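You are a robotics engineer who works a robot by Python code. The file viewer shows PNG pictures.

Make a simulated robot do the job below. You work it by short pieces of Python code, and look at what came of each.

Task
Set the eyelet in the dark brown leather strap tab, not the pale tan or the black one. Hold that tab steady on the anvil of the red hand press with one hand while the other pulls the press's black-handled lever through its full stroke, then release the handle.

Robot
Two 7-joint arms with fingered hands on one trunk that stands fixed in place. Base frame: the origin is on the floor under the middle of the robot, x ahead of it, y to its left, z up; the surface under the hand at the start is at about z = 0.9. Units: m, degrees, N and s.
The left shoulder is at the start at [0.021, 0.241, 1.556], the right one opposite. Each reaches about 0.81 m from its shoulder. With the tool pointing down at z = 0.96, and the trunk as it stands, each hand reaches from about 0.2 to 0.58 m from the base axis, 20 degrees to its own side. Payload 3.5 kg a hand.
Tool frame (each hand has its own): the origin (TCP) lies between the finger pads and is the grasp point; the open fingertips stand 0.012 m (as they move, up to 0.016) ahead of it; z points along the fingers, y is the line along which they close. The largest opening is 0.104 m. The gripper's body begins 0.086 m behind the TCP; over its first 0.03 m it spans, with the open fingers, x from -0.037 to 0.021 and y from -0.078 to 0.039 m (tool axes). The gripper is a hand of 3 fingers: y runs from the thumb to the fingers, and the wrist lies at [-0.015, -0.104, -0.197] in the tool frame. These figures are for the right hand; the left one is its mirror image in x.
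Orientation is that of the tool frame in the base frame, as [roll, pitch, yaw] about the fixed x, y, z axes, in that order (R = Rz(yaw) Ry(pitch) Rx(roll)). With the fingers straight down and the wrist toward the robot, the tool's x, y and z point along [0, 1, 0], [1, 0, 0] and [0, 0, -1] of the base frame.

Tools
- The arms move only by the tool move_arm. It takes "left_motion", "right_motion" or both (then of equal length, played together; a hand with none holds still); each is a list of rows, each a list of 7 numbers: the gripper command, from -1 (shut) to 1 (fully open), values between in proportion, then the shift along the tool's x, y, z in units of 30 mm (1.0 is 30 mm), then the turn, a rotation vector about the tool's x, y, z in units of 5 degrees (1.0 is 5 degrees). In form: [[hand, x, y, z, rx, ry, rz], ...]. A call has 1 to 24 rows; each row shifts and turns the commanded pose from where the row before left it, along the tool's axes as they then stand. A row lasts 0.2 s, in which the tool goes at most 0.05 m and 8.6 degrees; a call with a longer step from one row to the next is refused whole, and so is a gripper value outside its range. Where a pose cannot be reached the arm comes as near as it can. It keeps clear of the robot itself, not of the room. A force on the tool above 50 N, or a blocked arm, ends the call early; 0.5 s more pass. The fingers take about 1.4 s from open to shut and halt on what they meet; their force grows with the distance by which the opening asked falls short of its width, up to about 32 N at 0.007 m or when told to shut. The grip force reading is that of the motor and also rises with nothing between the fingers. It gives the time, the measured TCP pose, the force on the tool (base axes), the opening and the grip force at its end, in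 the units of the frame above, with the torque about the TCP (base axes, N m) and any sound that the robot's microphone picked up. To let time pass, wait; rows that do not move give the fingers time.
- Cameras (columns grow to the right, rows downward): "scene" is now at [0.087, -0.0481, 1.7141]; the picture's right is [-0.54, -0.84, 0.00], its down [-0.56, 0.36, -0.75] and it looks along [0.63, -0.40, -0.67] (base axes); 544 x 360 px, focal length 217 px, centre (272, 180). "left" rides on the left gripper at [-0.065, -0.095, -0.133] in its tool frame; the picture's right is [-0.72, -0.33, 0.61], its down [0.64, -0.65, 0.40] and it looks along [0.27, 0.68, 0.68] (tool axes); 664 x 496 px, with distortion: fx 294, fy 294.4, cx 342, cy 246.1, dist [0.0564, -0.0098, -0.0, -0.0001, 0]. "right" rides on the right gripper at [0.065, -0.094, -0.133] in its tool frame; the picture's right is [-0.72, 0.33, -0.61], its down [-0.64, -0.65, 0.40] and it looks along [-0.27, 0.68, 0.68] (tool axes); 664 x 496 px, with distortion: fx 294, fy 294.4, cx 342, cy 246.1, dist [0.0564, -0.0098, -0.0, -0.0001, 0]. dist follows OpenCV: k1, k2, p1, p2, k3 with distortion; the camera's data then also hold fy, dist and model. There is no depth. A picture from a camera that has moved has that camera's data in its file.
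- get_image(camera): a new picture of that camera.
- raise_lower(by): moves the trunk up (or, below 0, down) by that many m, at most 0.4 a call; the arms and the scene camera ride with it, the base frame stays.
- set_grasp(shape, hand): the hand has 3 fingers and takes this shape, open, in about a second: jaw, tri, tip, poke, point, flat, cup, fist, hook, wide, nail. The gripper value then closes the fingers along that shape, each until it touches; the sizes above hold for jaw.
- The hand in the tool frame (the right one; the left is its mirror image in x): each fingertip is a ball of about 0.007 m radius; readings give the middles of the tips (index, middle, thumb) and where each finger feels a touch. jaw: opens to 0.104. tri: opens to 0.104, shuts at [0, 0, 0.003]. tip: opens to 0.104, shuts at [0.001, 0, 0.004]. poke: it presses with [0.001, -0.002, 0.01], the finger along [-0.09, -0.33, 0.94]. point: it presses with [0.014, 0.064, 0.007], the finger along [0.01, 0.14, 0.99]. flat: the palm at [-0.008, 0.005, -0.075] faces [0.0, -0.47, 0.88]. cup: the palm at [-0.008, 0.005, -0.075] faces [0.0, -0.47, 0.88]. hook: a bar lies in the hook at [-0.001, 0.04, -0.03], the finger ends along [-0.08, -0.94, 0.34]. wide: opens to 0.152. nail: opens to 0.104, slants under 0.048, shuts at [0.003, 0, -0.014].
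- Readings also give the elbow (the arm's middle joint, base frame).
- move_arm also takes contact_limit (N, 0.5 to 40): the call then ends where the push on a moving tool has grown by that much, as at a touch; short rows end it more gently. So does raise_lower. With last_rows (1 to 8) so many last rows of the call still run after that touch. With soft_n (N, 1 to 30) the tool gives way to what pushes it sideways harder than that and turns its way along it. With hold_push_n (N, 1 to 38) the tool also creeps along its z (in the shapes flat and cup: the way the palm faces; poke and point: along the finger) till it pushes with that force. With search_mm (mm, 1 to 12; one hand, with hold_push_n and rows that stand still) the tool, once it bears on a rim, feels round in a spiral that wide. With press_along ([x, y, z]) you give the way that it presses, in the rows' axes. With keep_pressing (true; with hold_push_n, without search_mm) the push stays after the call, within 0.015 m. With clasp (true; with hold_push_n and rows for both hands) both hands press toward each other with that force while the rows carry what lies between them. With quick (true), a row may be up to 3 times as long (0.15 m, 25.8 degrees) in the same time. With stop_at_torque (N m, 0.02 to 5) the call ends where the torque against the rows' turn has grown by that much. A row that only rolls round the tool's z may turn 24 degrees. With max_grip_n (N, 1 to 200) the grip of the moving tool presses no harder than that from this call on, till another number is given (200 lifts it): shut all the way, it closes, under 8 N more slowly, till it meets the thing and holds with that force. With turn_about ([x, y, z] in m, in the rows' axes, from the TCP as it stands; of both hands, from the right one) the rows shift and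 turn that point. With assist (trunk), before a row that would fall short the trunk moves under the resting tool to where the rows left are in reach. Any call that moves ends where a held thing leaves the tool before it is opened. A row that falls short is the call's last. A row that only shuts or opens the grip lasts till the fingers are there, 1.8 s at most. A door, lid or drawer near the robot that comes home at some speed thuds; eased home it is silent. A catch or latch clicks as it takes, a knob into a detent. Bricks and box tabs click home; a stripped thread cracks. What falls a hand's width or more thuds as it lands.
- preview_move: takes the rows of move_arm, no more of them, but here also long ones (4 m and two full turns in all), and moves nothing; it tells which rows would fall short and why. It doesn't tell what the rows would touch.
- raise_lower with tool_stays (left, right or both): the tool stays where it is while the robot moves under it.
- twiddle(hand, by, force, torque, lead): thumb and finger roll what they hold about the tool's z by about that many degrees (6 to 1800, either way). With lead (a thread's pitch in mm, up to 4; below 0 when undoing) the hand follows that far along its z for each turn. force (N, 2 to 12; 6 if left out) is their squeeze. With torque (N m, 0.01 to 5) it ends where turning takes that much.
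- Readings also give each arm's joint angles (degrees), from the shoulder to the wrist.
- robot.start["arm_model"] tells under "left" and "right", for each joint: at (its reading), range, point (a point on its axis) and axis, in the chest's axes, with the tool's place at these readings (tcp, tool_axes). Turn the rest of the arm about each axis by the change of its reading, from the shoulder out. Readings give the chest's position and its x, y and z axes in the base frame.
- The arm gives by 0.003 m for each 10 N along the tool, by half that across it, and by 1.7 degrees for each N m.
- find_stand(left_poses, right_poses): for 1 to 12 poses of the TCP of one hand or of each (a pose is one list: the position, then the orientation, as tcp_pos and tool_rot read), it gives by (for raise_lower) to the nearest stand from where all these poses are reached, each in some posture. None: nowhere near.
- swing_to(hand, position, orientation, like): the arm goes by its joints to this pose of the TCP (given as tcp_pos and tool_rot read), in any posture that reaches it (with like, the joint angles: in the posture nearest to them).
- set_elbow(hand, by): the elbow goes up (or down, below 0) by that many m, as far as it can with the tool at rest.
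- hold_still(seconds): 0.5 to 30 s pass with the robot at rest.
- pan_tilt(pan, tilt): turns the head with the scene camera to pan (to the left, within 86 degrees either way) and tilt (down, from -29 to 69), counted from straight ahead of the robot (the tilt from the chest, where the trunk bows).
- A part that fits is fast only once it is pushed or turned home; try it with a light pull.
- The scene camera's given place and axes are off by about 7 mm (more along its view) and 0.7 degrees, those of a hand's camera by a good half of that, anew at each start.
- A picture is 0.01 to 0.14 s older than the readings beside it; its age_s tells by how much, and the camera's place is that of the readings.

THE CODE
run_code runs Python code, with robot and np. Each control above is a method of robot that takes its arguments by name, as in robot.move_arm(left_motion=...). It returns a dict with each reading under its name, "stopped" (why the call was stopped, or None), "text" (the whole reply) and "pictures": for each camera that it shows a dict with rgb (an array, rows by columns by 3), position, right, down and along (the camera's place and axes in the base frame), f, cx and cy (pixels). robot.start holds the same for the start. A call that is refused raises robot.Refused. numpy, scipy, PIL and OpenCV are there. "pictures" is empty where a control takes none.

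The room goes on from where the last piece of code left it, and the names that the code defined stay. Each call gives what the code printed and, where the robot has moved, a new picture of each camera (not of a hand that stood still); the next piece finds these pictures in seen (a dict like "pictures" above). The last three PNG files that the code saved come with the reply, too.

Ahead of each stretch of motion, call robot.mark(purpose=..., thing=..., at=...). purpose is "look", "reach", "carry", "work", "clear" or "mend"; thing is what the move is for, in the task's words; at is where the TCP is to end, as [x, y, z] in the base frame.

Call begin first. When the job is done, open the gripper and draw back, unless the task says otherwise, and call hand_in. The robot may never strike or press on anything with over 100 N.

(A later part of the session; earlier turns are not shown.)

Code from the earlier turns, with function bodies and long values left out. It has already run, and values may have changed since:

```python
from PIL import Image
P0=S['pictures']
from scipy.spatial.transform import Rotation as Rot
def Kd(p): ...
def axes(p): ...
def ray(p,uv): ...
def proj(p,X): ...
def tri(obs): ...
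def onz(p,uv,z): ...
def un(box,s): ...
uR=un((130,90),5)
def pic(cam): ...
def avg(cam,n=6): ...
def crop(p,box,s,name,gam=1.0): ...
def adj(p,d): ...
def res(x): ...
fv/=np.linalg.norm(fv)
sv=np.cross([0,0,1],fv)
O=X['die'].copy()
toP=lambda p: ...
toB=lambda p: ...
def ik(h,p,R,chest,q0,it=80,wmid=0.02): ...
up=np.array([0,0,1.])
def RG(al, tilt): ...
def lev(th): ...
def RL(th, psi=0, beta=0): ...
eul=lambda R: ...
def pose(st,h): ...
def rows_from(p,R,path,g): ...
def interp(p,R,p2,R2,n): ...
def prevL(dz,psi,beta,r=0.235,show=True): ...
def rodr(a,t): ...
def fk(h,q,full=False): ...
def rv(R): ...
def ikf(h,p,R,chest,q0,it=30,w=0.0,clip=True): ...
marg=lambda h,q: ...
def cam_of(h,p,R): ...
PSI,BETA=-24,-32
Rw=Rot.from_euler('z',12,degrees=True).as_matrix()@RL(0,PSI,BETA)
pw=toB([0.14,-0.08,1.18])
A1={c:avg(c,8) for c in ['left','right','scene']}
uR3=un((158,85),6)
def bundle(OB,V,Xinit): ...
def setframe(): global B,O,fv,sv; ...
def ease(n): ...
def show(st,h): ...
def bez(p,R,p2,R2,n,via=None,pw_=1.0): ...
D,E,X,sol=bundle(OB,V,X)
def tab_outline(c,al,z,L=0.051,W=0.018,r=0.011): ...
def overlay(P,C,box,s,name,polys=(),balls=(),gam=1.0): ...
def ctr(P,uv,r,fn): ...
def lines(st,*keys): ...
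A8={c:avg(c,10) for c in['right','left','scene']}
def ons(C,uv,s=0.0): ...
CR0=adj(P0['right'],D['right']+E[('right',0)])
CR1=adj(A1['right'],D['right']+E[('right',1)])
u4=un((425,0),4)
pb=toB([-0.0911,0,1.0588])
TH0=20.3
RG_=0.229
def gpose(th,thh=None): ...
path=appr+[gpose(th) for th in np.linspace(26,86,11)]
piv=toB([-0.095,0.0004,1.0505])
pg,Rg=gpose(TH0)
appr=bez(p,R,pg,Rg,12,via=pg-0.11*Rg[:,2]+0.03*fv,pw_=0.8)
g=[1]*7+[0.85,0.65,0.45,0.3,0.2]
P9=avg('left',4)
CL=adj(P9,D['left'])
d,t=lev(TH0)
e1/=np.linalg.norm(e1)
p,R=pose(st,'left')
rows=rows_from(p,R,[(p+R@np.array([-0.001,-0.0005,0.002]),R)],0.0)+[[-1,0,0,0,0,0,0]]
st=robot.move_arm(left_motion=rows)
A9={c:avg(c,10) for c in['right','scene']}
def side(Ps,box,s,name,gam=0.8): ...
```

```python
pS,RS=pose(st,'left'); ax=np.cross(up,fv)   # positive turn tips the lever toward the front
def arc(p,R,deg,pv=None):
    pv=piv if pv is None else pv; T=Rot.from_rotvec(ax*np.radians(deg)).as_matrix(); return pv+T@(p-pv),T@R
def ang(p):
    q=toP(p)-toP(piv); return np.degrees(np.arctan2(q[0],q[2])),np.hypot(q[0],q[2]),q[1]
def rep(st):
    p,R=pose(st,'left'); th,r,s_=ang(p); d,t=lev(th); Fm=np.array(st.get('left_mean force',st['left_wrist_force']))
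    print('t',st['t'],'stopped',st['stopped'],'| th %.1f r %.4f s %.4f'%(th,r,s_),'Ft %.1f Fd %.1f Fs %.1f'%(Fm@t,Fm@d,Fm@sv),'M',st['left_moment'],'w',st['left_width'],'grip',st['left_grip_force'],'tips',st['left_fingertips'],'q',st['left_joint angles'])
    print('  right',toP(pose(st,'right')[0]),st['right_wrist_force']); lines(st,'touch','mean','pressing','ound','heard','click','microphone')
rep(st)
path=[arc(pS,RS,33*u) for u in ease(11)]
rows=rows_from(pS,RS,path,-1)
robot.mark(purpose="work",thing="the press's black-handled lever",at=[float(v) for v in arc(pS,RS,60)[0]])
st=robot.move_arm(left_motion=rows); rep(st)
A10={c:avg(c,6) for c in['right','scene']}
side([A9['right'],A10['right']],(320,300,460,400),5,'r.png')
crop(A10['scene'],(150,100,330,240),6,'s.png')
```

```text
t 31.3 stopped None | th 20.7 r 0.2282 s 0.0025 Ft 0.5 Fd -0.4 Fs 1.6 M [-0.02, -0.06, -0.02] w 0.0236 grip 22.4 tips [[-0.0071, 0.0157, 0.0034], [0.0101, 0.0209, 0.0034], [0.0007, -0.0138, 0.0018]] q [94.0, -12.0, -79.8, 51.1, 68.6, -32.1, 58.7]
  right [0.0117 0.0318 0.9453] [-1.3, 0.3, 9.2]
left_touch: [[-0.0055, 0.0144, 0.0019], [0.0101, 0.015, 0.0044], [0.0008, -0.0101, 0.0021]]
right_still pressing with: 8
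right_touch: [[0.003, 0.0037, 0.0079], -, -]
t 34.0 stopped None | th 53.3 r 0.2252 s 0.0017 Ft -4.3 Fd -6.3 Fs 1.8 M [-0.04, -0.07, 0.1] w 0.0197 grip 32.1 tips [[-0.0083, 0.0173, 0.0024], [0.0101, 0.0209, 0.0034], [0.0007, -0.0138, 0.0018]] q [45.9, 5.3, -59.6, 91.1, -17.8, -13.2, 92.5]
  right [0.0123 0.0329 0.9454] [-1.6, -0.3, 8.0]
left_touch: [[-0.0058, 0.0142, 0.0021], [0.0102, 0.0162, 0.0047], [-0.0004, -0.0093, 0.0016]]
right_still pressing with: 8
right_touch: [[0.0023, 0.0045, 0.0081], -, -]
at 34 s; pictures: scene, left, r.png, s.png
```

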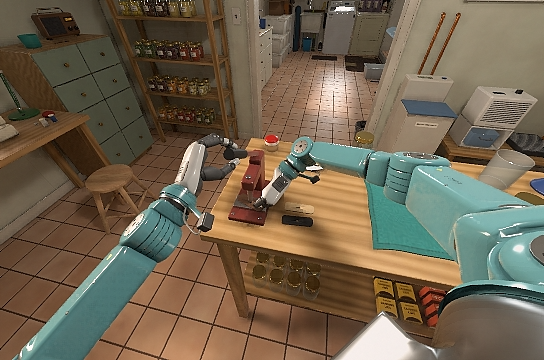

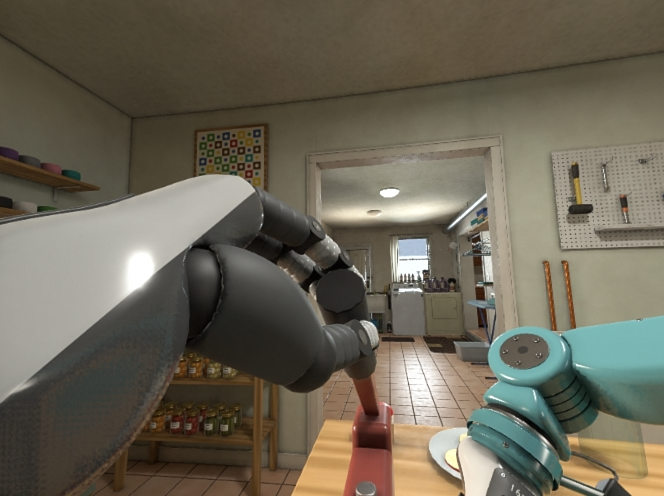

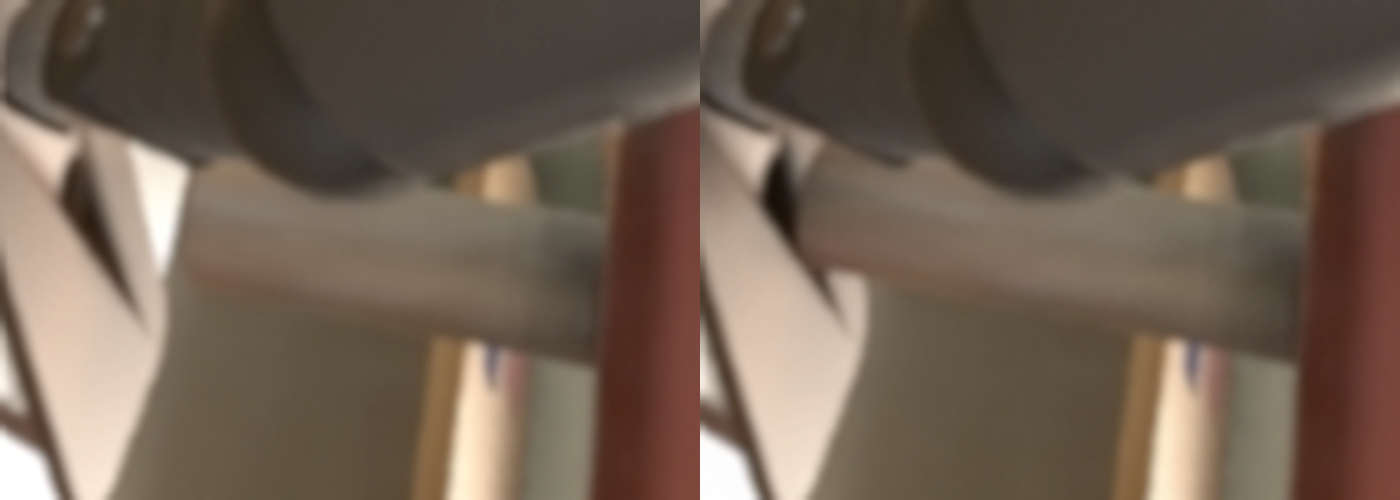

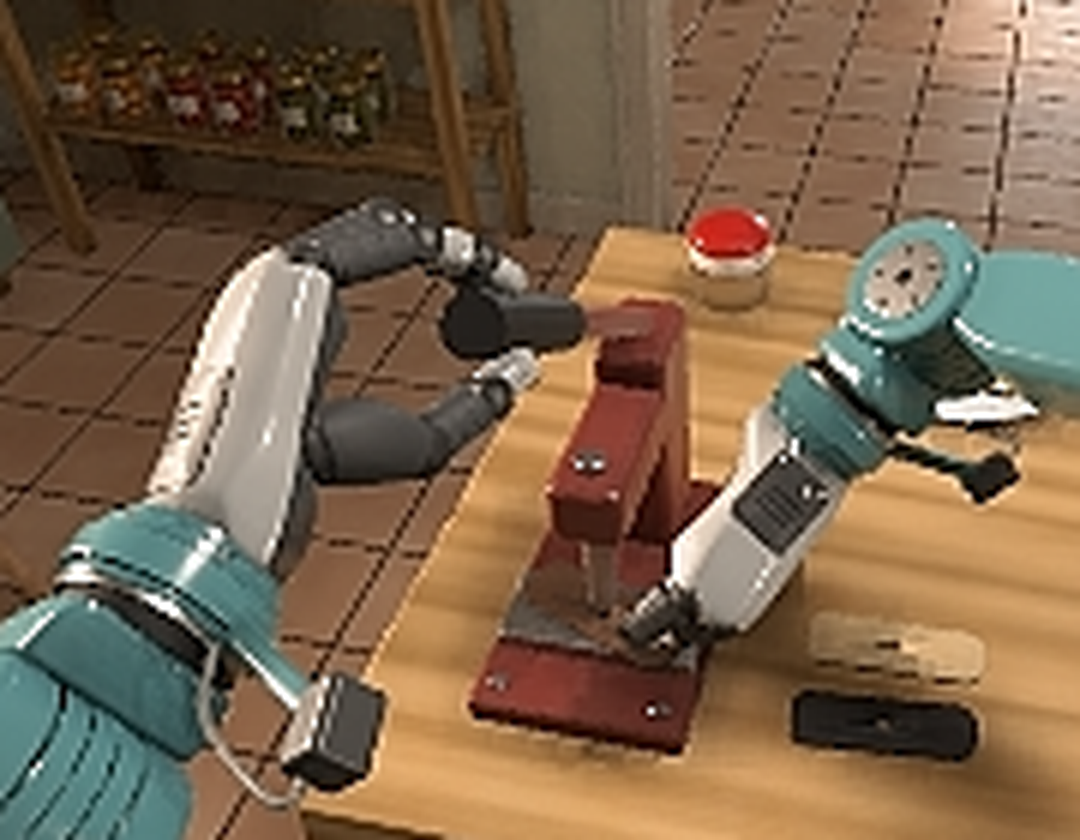

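```python
p,R=pose(st,'left'); piv2=toB([-0.098,0.0004,1.0565])
n=22; path=[]
for k in range(1,n+1):
    pp,RR=arc(p,R,1.5*k,piv2); dd=(pp-piv2); dd-=sv*(dd@sv); dd/=np.linalg.norm(dd)
    path.append((pp-0.002*min(1,k/5)*dd,RR))
rows=rows_from(p,R,path,-1)
print(robot.preview_move(left_motion=rows)['text'])
st=robot.move_arm(left_motion=rows,contact_limit=22); rep(st); print(st['text'])
A11={c:avg(c,6) for c in['right','scene']}
side([A10['right'],A11['right']],(290,280,410,400),6,'r.png')
crop(A11['scene'],(150,130,330,270),6,'s.png')
```

```text
every row is in reach
left fingertips at the last pose, as now bent (base frame): [[0.467, -0.161, 1.086], [0.485, -0.157, 1.081], [0.463, -0.166, 1.054]]
t 39.9 stopped stopped in row 19 (left hand): the force on the tool changed by as much as was asked; the commanded pose now lies on the row's line, as far along as the tool got | th 75.9 r 0.2201 s 0.0050 Ft -4.9 Fd -5.6 Fs -0.6 M [-0.04, -0.03, 0.09] w 0.0215 grip 32.0 tips [[-0.0057, 0.0209, 0.0039], [0.012, 0.0241, 0.0048], [0.0001, -0.0089, 0.0014]] q [37.5, -0.6, -65.8, 59.8, 31.1, 49.1, 33.3]
  right [0.0108 0.0319 0.945 ] [0.5, 0.8, 6.8]
left_touch: [[-0.0037, 0.0181, 0.0033], [0.0122, 0.02, 0.0047], [0.0003, -0.0052, 0.0002]]
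right_still pressing with: 8
t: 39.9
left_tcp_pos: [0.472, -0.1692, 1.1041]
left_tool_rot: [85.1, 25.7, 14.2]
left_wrist_force: [5.1, -4.3, 3.4]
left_moment: [-0.04, -0.03, 0.09]
left_width: 0.0215
left_grip_force: 32.0
left_shape: jaw
left_fingertips: [[-0.0057, 0.0209, 0.0039], [0.012, 0.0241, 0.0048], [0.0001, -0.0089, 0.0014]]
left_touch: [[-0.0037, 0.0181, 0.0033], [0.0122, 0.02, 0.0047], [0.0003, -0.0052, 0.0002]]
left_joint angles: [37.5, -0.6, -65.8, 59.8, 31.1, 49.1, 33.3]
left_elbow: [0.2182, 0.215, 1.0705]
right_tcp_pos: [0.5295, -0.264, 0.945]
right_tool_rot: [179.0, 35.6, -149.3]
right_wrist_force: [0.5, 0.8, 6.8]
right_still pressing with: 8
right_moment: [0.08, -0.02, 0.0]
right_width: 0.0003
right_grip_force: 6.8
right_shape: tip
right_fingertips: [[0.0015, 0.0039, 0.0035], [-0.0081, -0.0019, -0.0583], [-0.0016, -0.0051, 0.0026]]
right_joint angles: [58.7, 47.1, -69.2, 62.3, 124.8, -65.5, -139.2]
right_elbow: [0.2306, -0.4446, 1.1967]
left joints allow a turn about the tool's z of: [360.0, -40.0]
trunk travel left (down, up): [-0.41, 0.344]
chest position: [0.0203, -0.0008, 1.3164]
chest axes: [[0.9984, 0.0, -0.0565], [0.0, 1.0, 0.0002], [0.0565, -0.0002, 0.9984]]
head pan, tilt: [-32.4, 41.8]
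stopped in row 19 (left hand): the force on the tool changed by as much as was asked; the commanded pose now lies on the row's line, as far along as the tool got
at 40 s; pictures: scene, left, r.png, s.png
```

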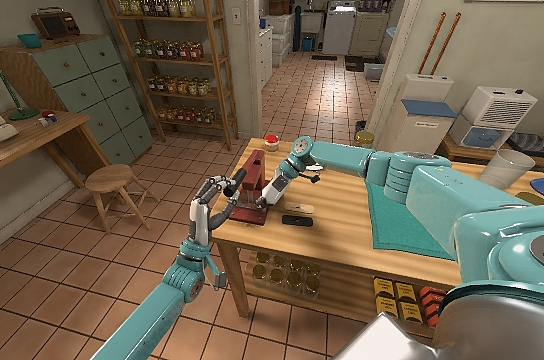

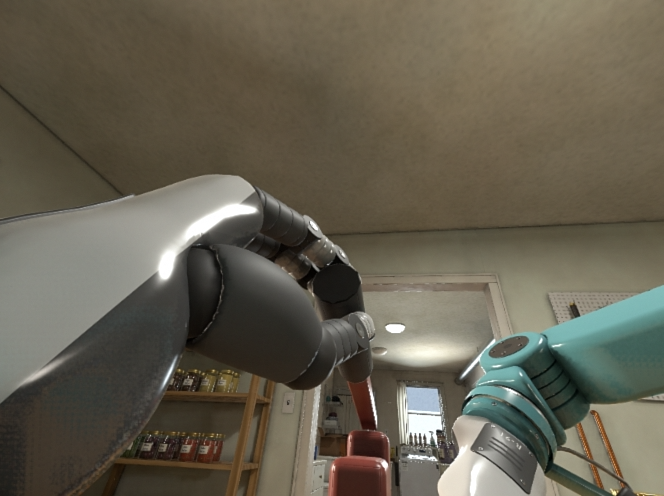

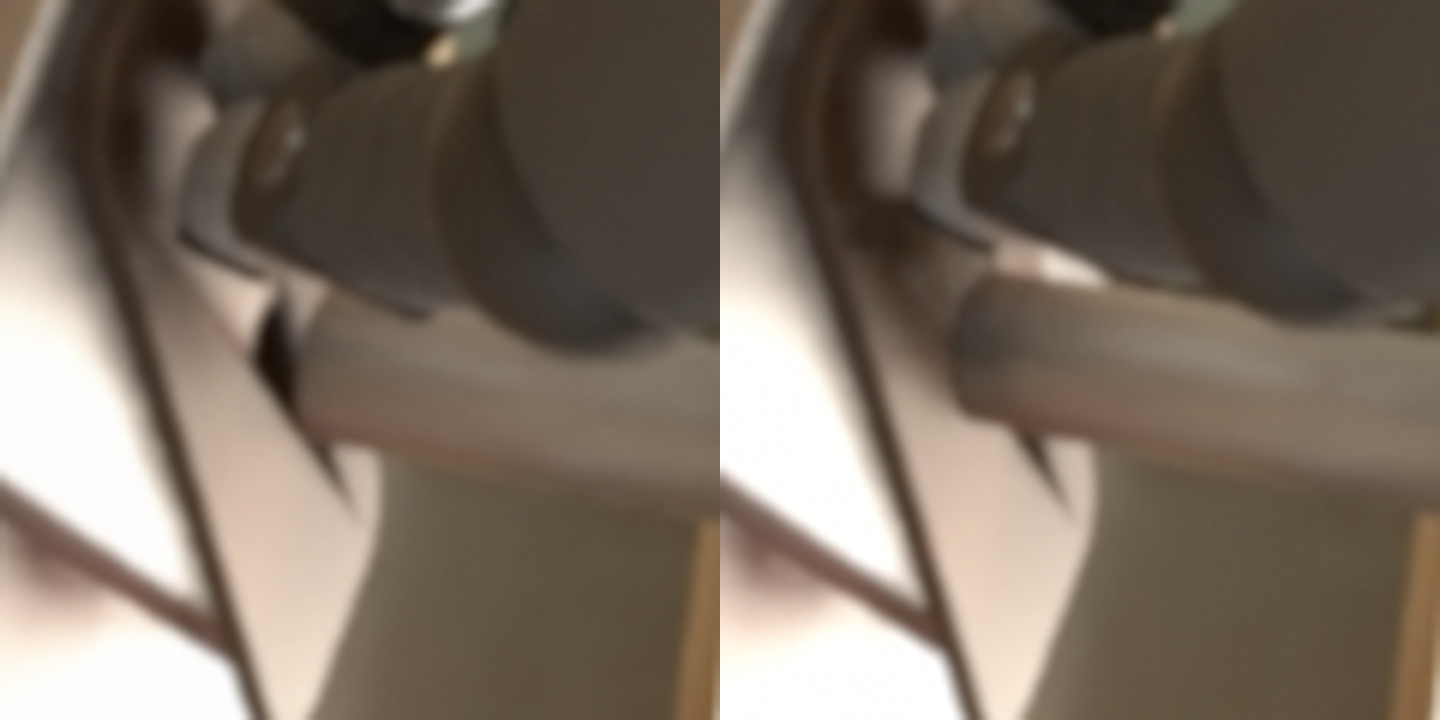

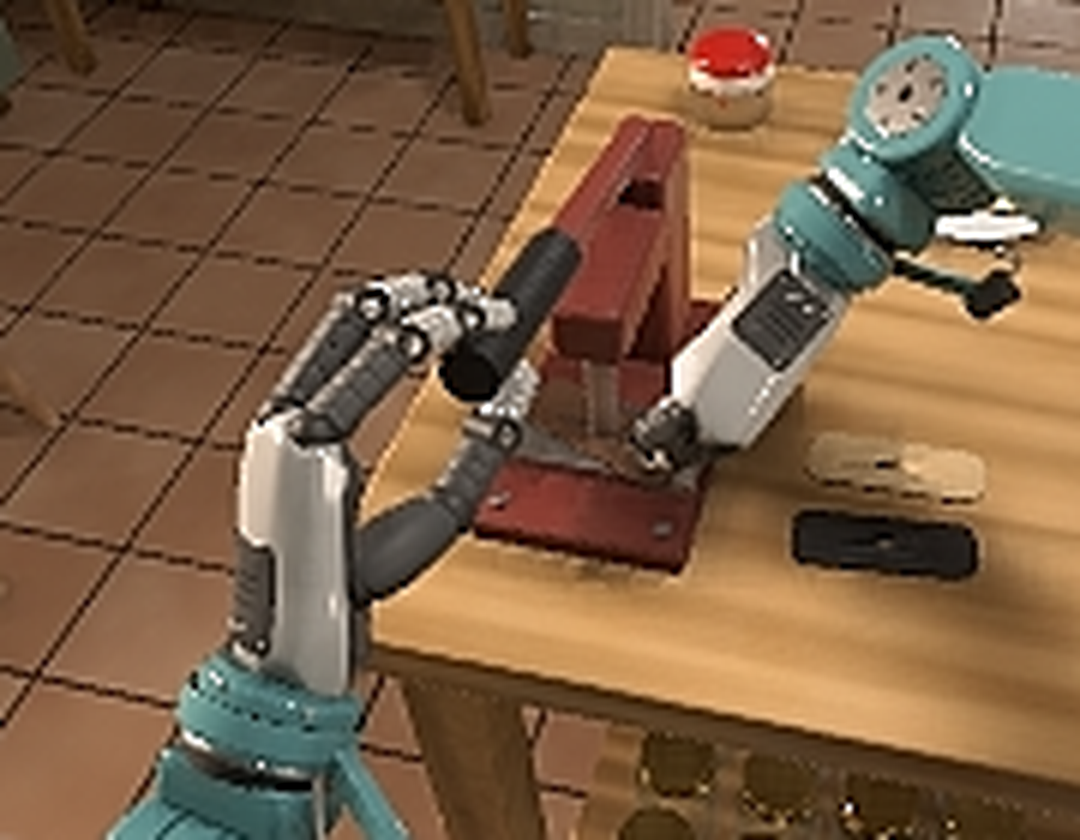

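```python
def levang(st):
    p,R=pose(st,'left'); T=np.array(st['left_fingertips']); c=p+R@(0.25*T[0]+0.25*T[1]+0.5*T[2]); return round(ang(c)[0],2)
print('lever',levang(st))
p,R=pose(st,'left')
rows=rows_from(p,R,[arc(p,R,k,piv2) for k in(0.7,1.4,2.0,2.4,2.4,2.4,2.4)],-1)
st=robot.move_arm(left_motion=rows); rep(st); print('lever',levang(st)); print(st['right_fingertips'])
A12={c:avg(c,6) for c in['right','scene','left']}
side([A11['right'],A12['right']],(290,280,410,400),6,'r.png')
side([A11['scene'],A12['scene']],(205,140,285,230),8,'s.png')
```

```text
lever 74.19
t 41.4 stopped None | th 76.8 r 0.2204 s 0.0061 Ft -17.2 Fd -7.6 Fs -0.8 M [0.07, -0.01, 0.16] w 0.0205 grip 32.1 tips [[-0.0105, 0.0213, 0.0045], [0.0132, 0.0253, 0.005], [-0.0024, -0.0069, -0.0002]] q [38.9, -2.6, -68.2, 53.8, 32.4, 55.6, 33.6]
  right [0.0109 0.0319 0.9449] [2.0, 1.1, 6.8]
left_mean force: [8.55, -7.47, 15.06]
left_touch: [[-0.0083, 0.0192, 0.0019], [0.0125, 0.0217, 0.0052], [-0.0012, -0.0016, 0.0002]]
right_mean force: [1.0, 0.99, 7.69]
right_still pressing with: 8
lever 74.68
[[0.0015, 0.0039, 0.0035], [-0.0081, -0.0019, -0.0583], [-0.0016, -0.0051, 0.0026]]
at 41 s; pictures: scene, left, r.png, s.png
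```

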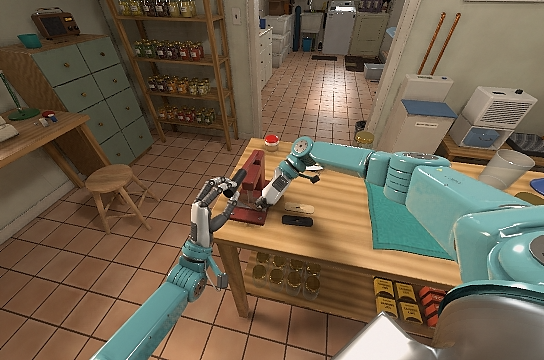

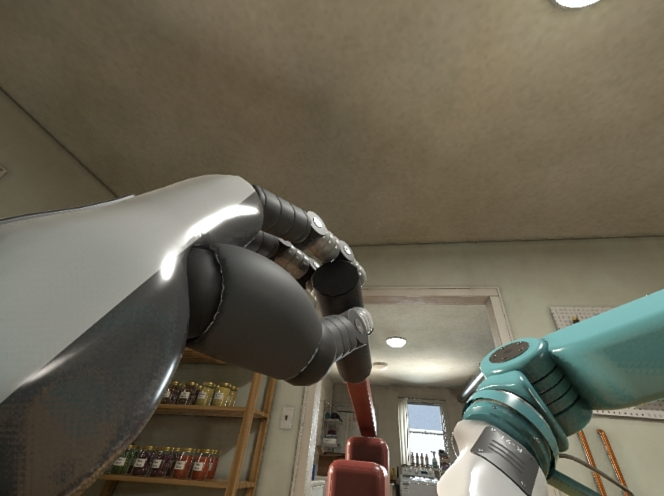

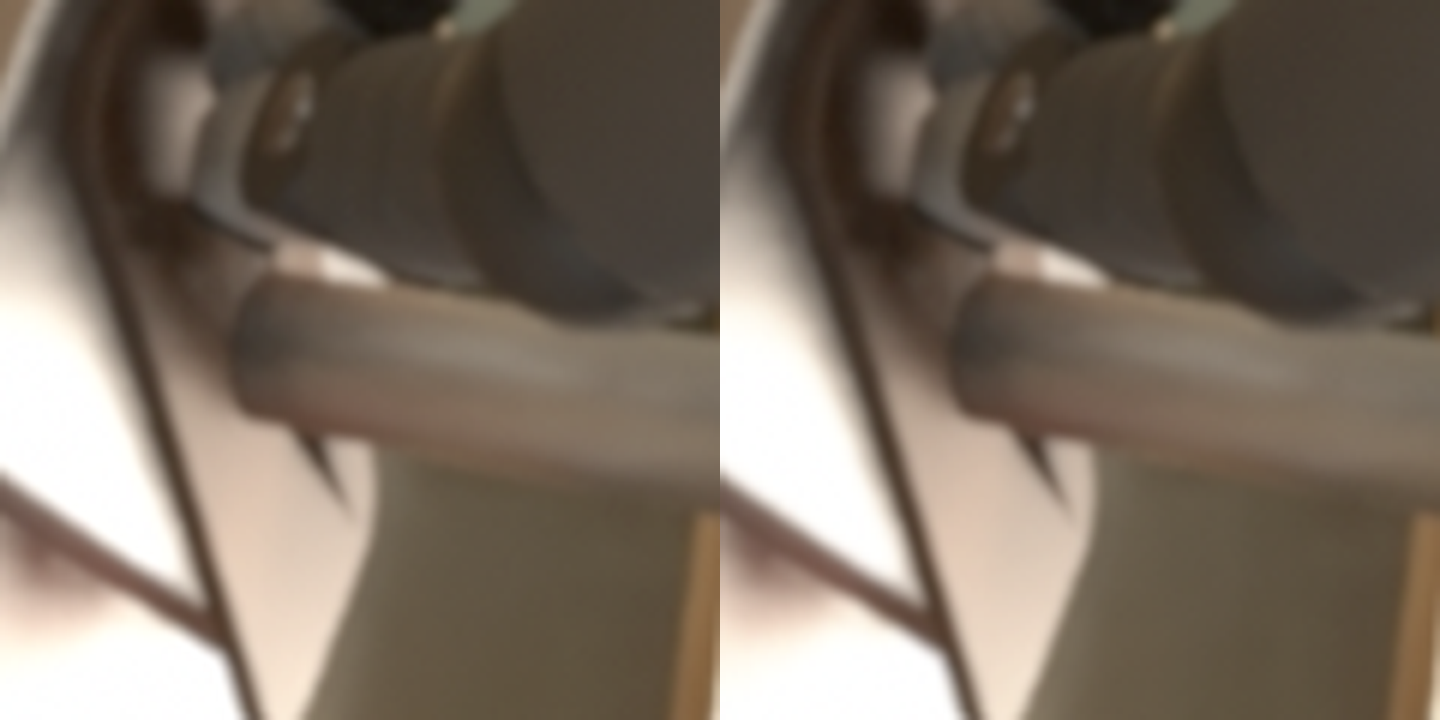

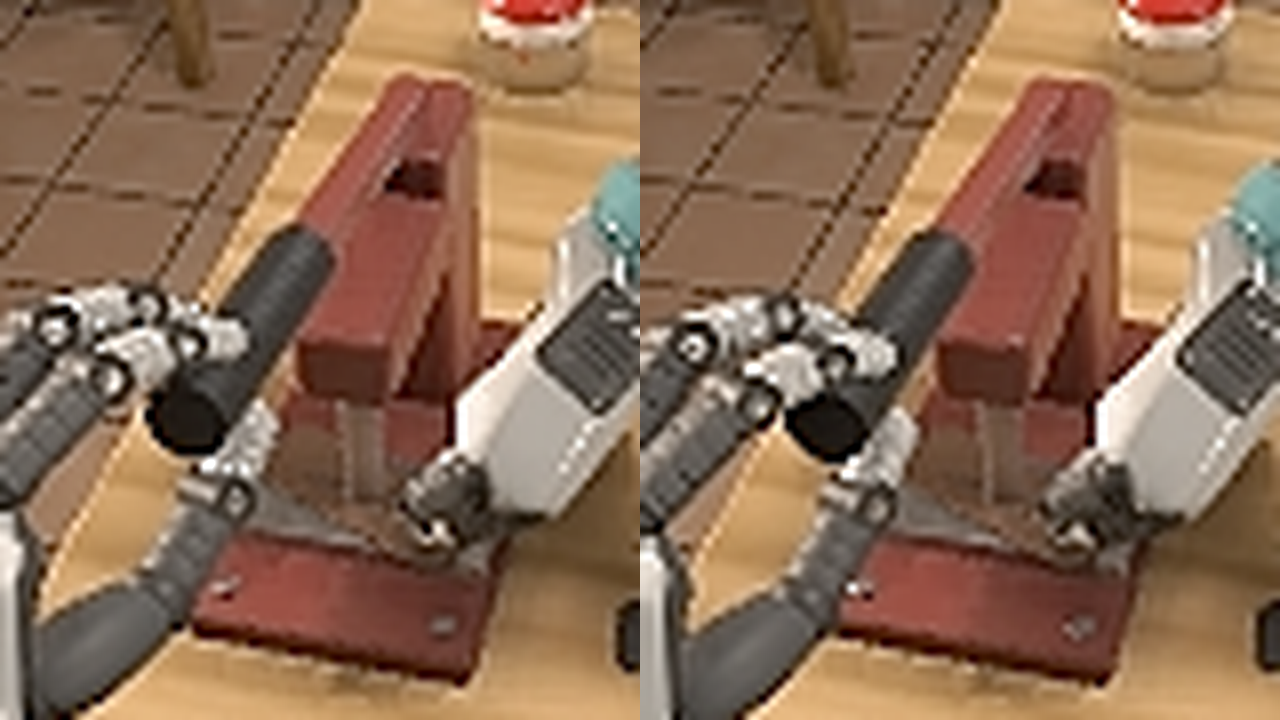

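```python
p,R=pose(st,'left')
path=[(arc(p,R,k,piv2)[0]-sv*0.003*min(1,k/1.2),arc(p,R,k,piv2)[1]) for k in(0.6,1.2,1.7,2.1,2.1,2.1,2.1)]
st=robot.move_arm(left_motion=rows_from(p,R,path,-1)); rep(st); print('lever',levang(st))
A13={c:avg(c,8) for c in['right','scene','left']}
side([A11['right'],A13['right']],(310,310,370,370),12,'r.png')
side([A12['scene'],A13['scene']],(205,140,285,230),8,'s.png')
for A in(A10,A11,A12,A13):
    g=A['right']['rgb'].astype(float).mean(2); print(g[338:343,322:342].mean(0).round().astype(int))
```

```text
t 42.9 stopped None | th 77.3 r 0.2196 s 0.0050 Ft -28.2 Fd -6.5 Fs 3.3 M [0.28, -0.02, 0.13] w 0.021 grip 31.7 tips [[-0.0104, 0.0226, 0.0036], [0.0128, 0.0268, 0.0048], [-0.0014, -0.0045, -0.0002]] q [43.1, -4.2, -76.6, 47.4, 41.1, 63.5, 32.1]
  right [0.0109 0.0323 0.9449] [3.2, 1.0, 8.8]
left_mean force: [6.58, -11.16, 26.13]
left_touch: [[-0.0088, 0.0229, 0.0], [0.0113, 0.0235, 0.0058], [-0.0014, -0.0006, -0.0001]]
right_mean force: [2.3, 0.84, 7.99]
right_still pressing with: 8
lever 74.74
[118 119 121 124 126 128 128 124 114  93  60  28  12  10  11  16  26  40  51  58]
[86 79 72 66 61 54 46 42 43 44 45 46 48 50 52 55 58 61 64 66]
[84 78 71 65 60 52 44 40 41 42 44 45 47 49 50 53 56 59 62 65]
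[87 81 74 68 63 56 48 43 43 45 46 47 49 51 54 57 60 63 66 69]
at 43 s; pictures: scene, left, r.png, s.png
```

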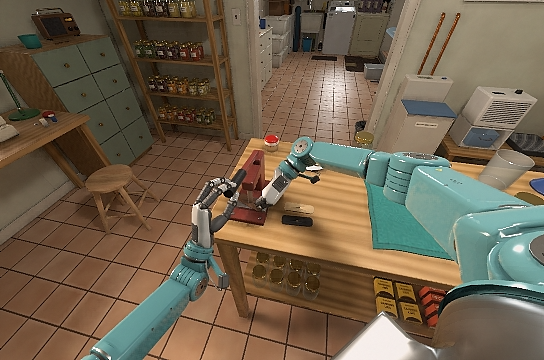

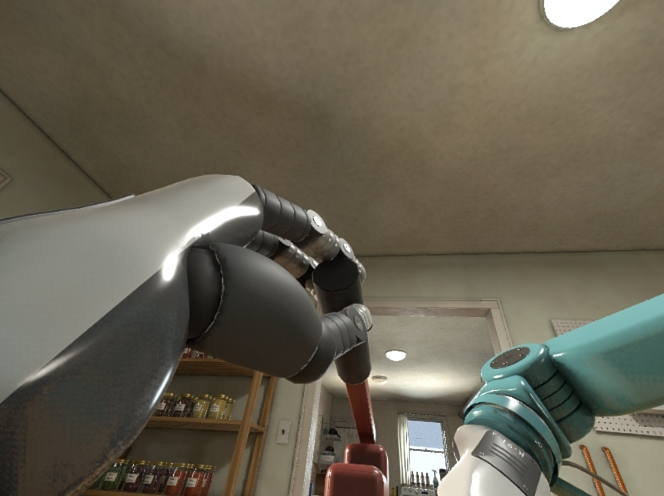

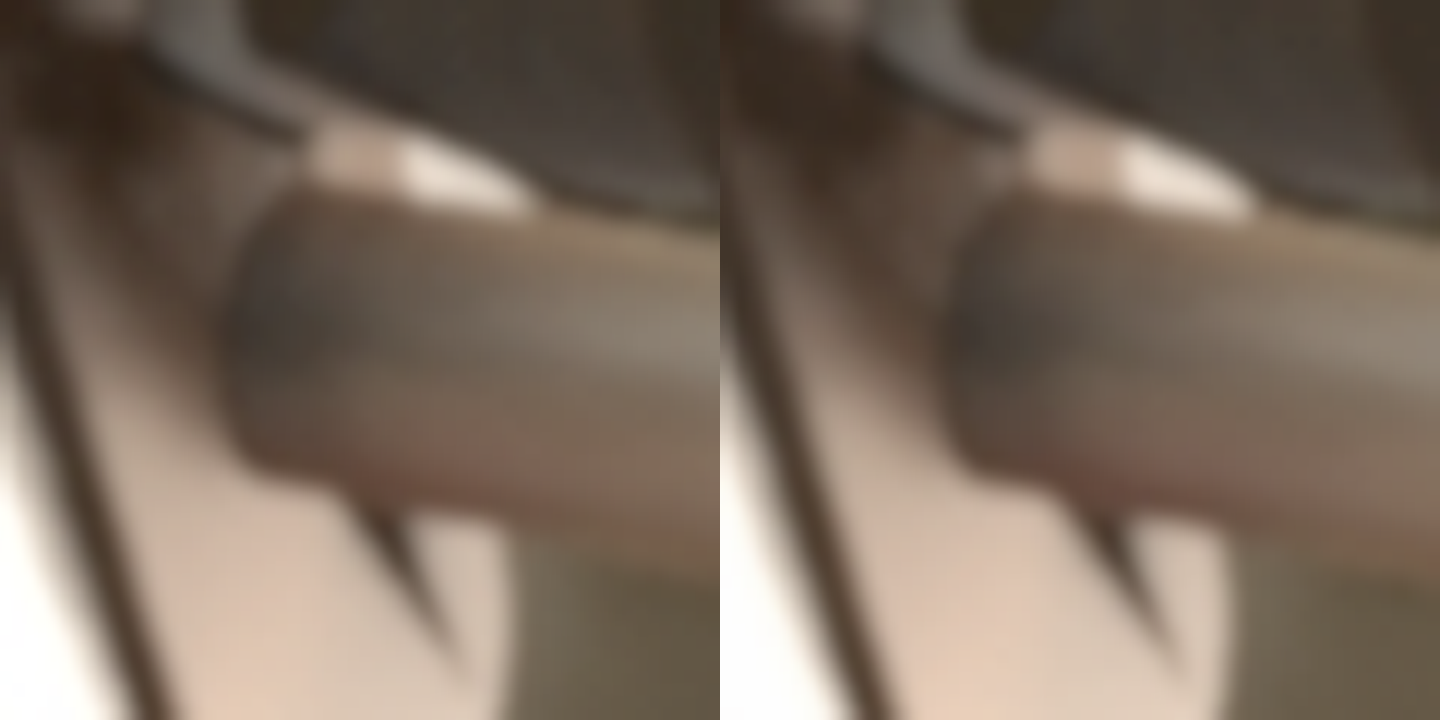

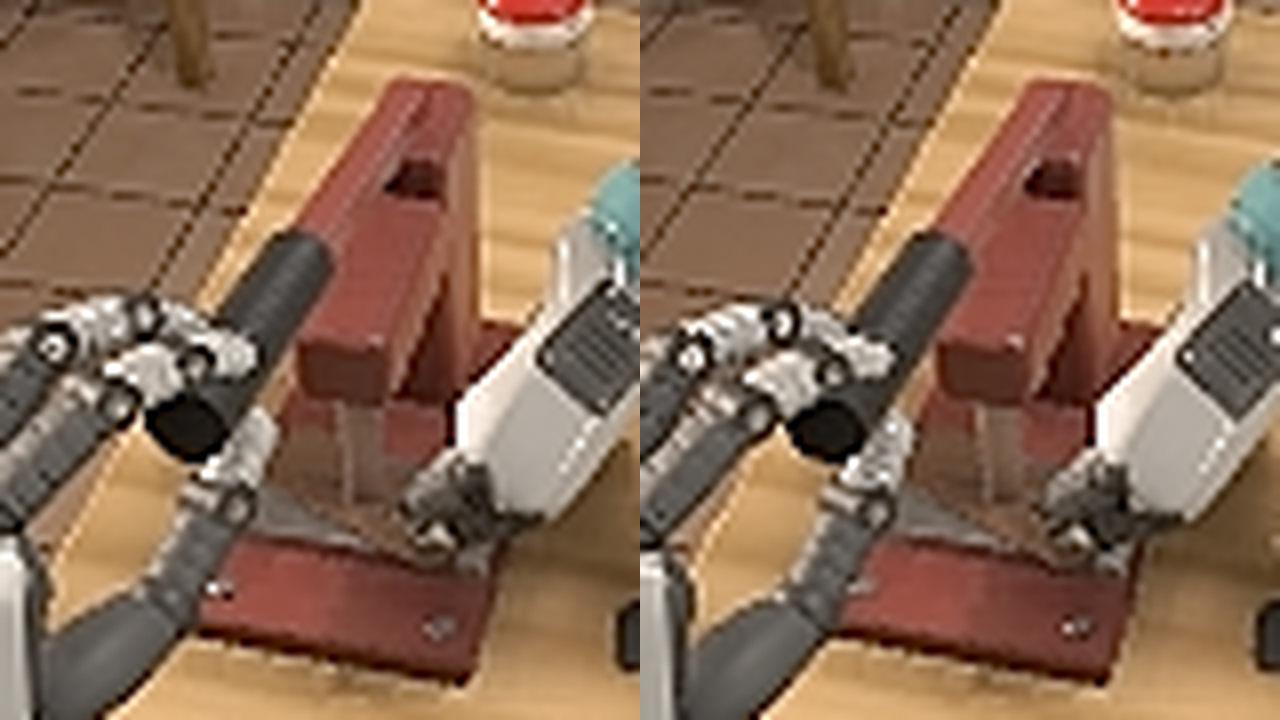

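```python
p11=np.array([0.472,-0.1692,1.1041]); R11=Rot.from_euler('xyz',[85.1,25.7,14.2],degrees=True).as_matrix()
pc,Rc=arc(p11,R11,4.5,piv2); pc=pc-0.003*sv
th1,r1,s1=ang(pc); th0,r0,s0=ang(pS); th0+=0.6; print(th1,r1,s1,th0,r0,s0)
rvec=Rot.from_matrix(Rc.T@RS).as_rotvec(); path=[]
for u in ease(18):
    th=th1+(th0-th1)*u; path.append((piv+(r1+(r0-r1)*u)*lev(th)[0]+sv*(s1+(s0-s1)*u),Rc@Rot.from_rotvec(rvec*u).as_matrix()))
rows=rows_from(pc,Rc,path,-1)
pv=robot.preview_move(left_motion=rows); print(pv['text'])
if 'every row' in pv['text']:
    robot.mark(purpose="work",thing="the press's black-handled lever",at=[float(v) for v in path[-1][0]])
    st=robot.move_arm(left_motion=rows); rep(st); print('lever',levang(st))
    A14={c:avg(c,8) for c in['right','scene']}
    side([A9['right'],A14['right']],(290,280,390,400),7,'r.png')
    side([A9['scene'],A14['scene']],(222,175,282,228),10,'s.png')
```

```text
80.43857381539897 0.21956572112179187 0.0019529503039883767 21.319738088477685 0.22815667031920764 0.0024941903201348573
every row is in reach
left fingertips at the last pose, as now bent (base frame): [[0.582, -0.276, 1.272], [0.596, -0.262, 1.258], [0.561, -0.258, 1.261]]
t 47.1 stopped None | th 21.4 r 0.2311 s 0.0071 Ft -1.3 Fd 5.4 Fs 6.5 M [0.01, -0.26, -0.04] w 0.0205 grip 32.0 tips [[-0.0078, 0.0176, 0.0047], [0.0133, 0.0233, 0.0043], [-0.0008, -0.0088, 0.0015]] q [77.4, -19.5, -45.1, 53.9, 41.5, -48.9, 43.5]
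  right [0.0121 0.0338 0.9454] [0.6, 0.6, 7.0]
left_touch: [[-0.0057, 0.016, 0.0024], [0.0114, 0.0202, 0.0043], [-0.0002, -0.0052, 0.0001]]
right_still pressing with: 8
lever 20.03
at 47 s; pictures: scene, left, r.png, s.png
```

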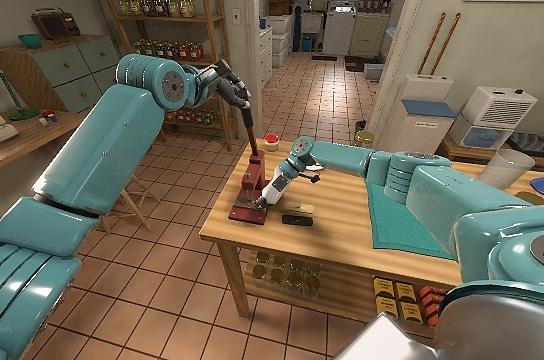

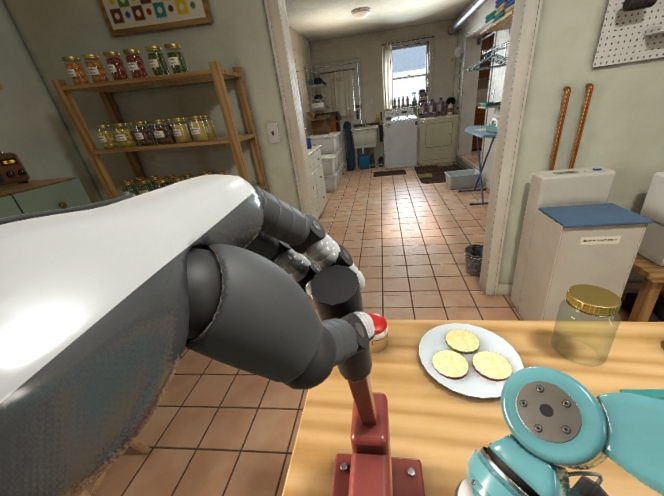

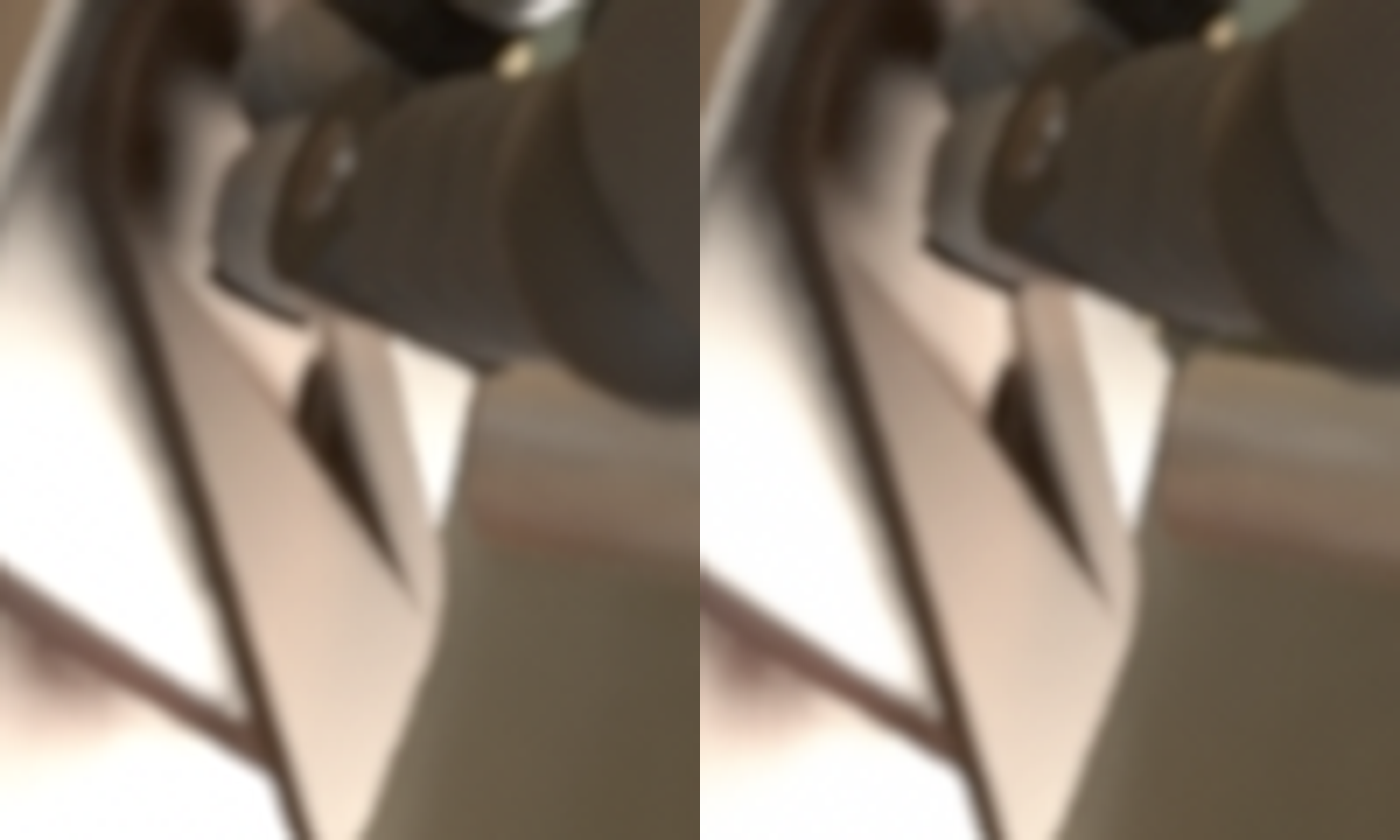

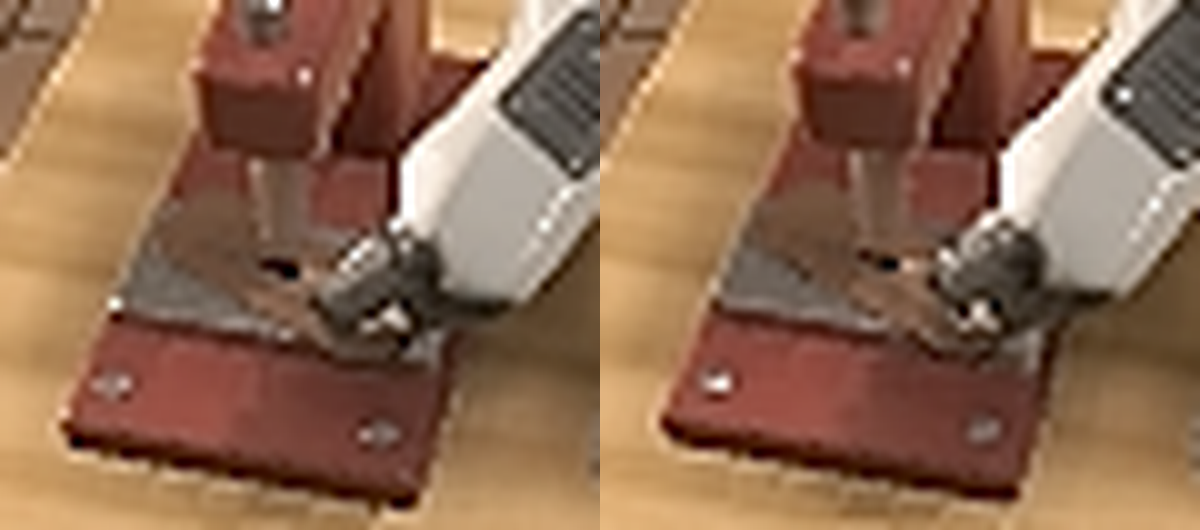

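```python
p,R=pose(st,'left')
back=bez(p,R,pw,Rw,12,via=p-0.11*R[:,2]+0.03*fv,pw_=1.3)
rows=[[0.3,0,0,0,0,0,0]]+rows_from(p,R,back,[0.5,0.7,0.9]+[1]*9)
pv=robot.preview_move(left_motion=rows); print(pv['text'])
if 'every row' in pv['text']:
    robot.mark(purpose="clear",thing="the press's black-handled lever",at=[float(v) for v in pw])
    st=robot.move_arm(left_motion=rows); show(st,'left'); show(st,'right'); lines(st,'touch','pressing','ound','heard')
    A15={c:avg(c,10) for c in['left']}
    side([A8['left'],A15['left']],(425,295,490,355),11,'l.png',0.6)
```

```text
every row is in reach
left fingertips at the last pose, as now bent (base frame): [[0.532, -0.101, 1.178], [0.541, -0.084, 1.166], [0.507, -0.089, 1.177]]
left t 52.8 stopped None P [ 0.1434 -0.0819  1.1779] rot [-178.8, 31.7, 81.7] F [1.1, 0.0, 0.8] M [0.01, 0.01, 0.0] w 0.1019 grip 0.0 q [77.6, 13.1, -64.8, 92.8, 52.8, -70.2, 75.1]
   tips [[0.0927, -0.1109, 1.1769], [0.0999, -0.1224, 1.1672], [0.1901, -0.0458, 1.1768]] [[-0.0054, 0.0581, 0.0033], [0.0112, 0.0592, 0.0044], [-0.0004, -0.0589, 0.0028]]
right t 52.8 stopped None P [0.012  0.0333 0.9454] rot [179.0, 35.5, -149.3] F [-1.5, -0.8, 8.2] M [0.09, 0.06, 0.02] w 0.0003 grip 7.1 q [58.6, 47.3, -68.8, 62.6, 124.5, -65.7, -138.8]
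   tips [[0.0156, 0.0316, 0.9417], [0.0159, 0.0604, 0.9975], [0.0064, 0.0318, 0.9441]] [[0.0015, 0.0039, 0.0035], [-0.0081, -0.0019, -0.0583], [-0.0016, -0.0051, 0.0026]]
right_still pressing with: 8
right_touch: [[0.0015, 0.003, 0.0072], -, -]
at 53 s; pictures: scene, left, l.png
```

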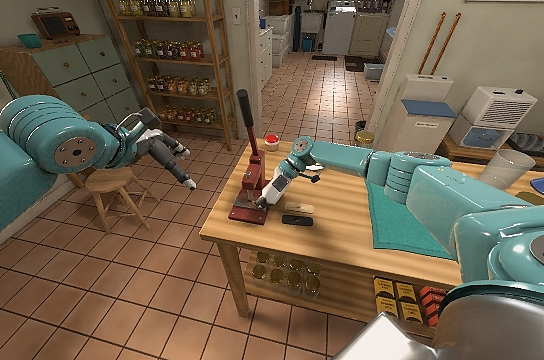

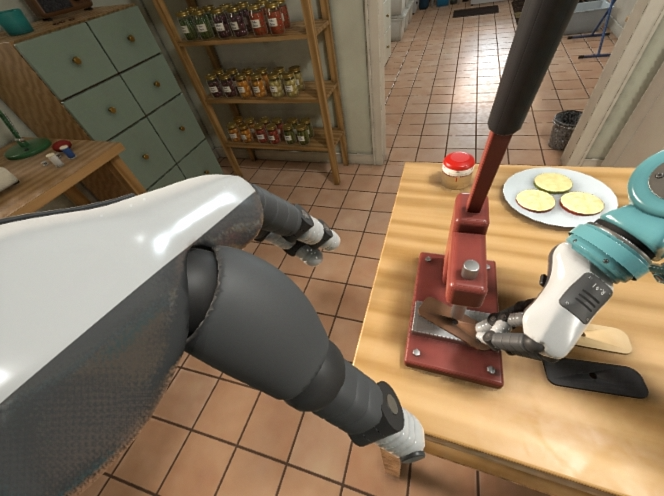

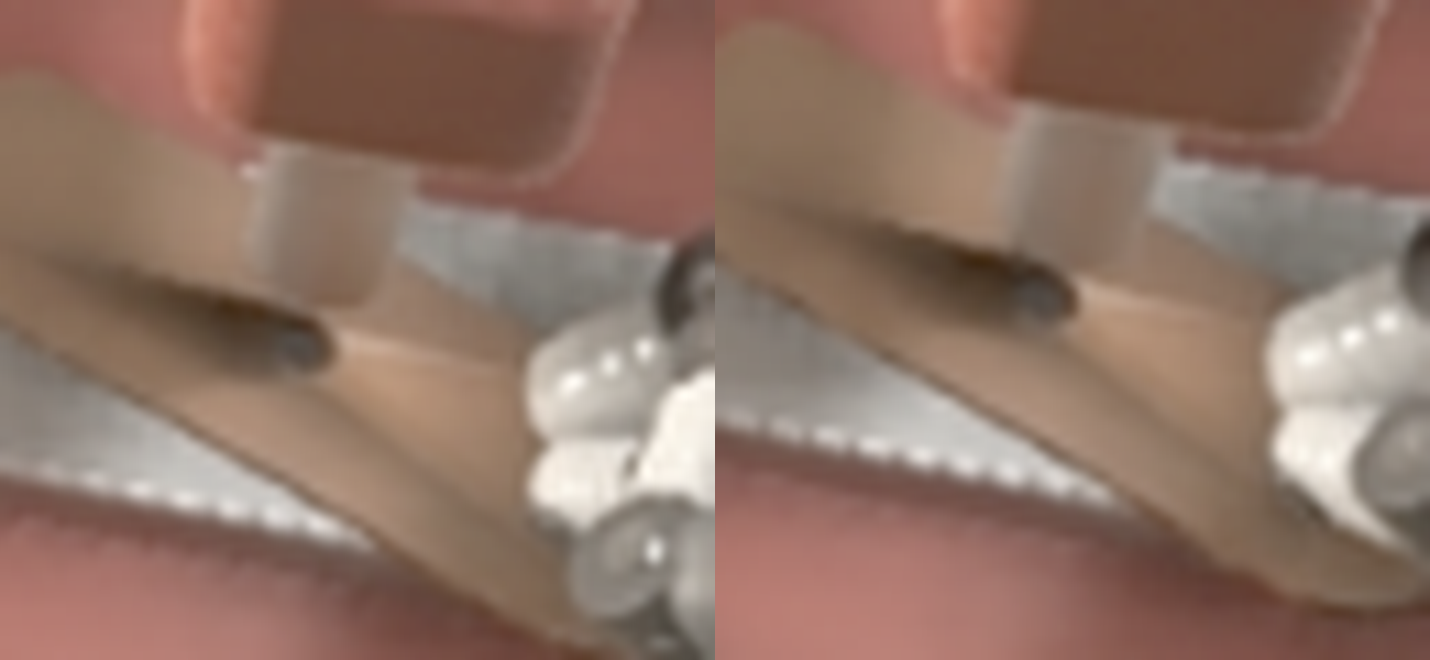

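```python
p,R=pose(st,'right'); pe=toB([0.05,0.16,1.06])
path=[(p+up*0.005,R),(p+up*0.012+0.002*sv,R)]
path+=bez(path[-1][0],R,pe,R,9,via=path[-1][0]-0.07*R[:,2])
rows=rows_from(p,R,path,[-1,-1,-1,-0.8,-0.5,-0.2,0.1,0.4,0.7,1,1])
pv=robot.preview_move(right_motion=rows); print(pv['text'])
if 'every row' in pv['text']:
    robot.mark(purpose="clear",thing="the dark brown leather strap tab",at=[float(v) for v in pe])
    st=robot.move_arm(right_motion=rows); show(st,'right'); lines(st,'touch','pressing','ound','heard')
    A16={c:avg(c,8) for c in['left','right']}
    crop(A16['left'],(395,240,660,410),4,'l.png',0.8)
    CR=adj(A16['right'],D['right']); u,v=proj(CR,toB([0,0,0.933]))[0].round().astype(int); print(u,v)
    crop(A16['right'],(u-70,v-70,u+70,v+70),6,'r.png',0.8)
```

```text
every row is in reach
right fingertips at the last pose, as now bent (base frame): [[0.41, -0.323, 1.052], [0.389, -0.343, 1.109], [0.417, -0.329, 1.055]]
right t 55.5 stopped None P [0.0485 0.1596 1.0562] rot [179.3, 35.2, -149.2] F [0.9, 0.9, 0.2] M [-0.01, 0.0, 0.03] w 0.0873 grip 0.0 q [54.3, 79.4, -61.8, 99.5, 131.2, -65.2, -129.5]
   tips [[0.0958, 0.1461, 1.0529], [0.0494, 0.1794, 1.1], [-0.0006, 0.1695, 1.053]] [[0.0007, 0.0491, 0.0041], [-0.0094, -0.0034, -0.047], [-0.0002, -0.0501, 0.0034]]

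267 398
at 56 s; pictures: scene, right, l.png, r.png
```

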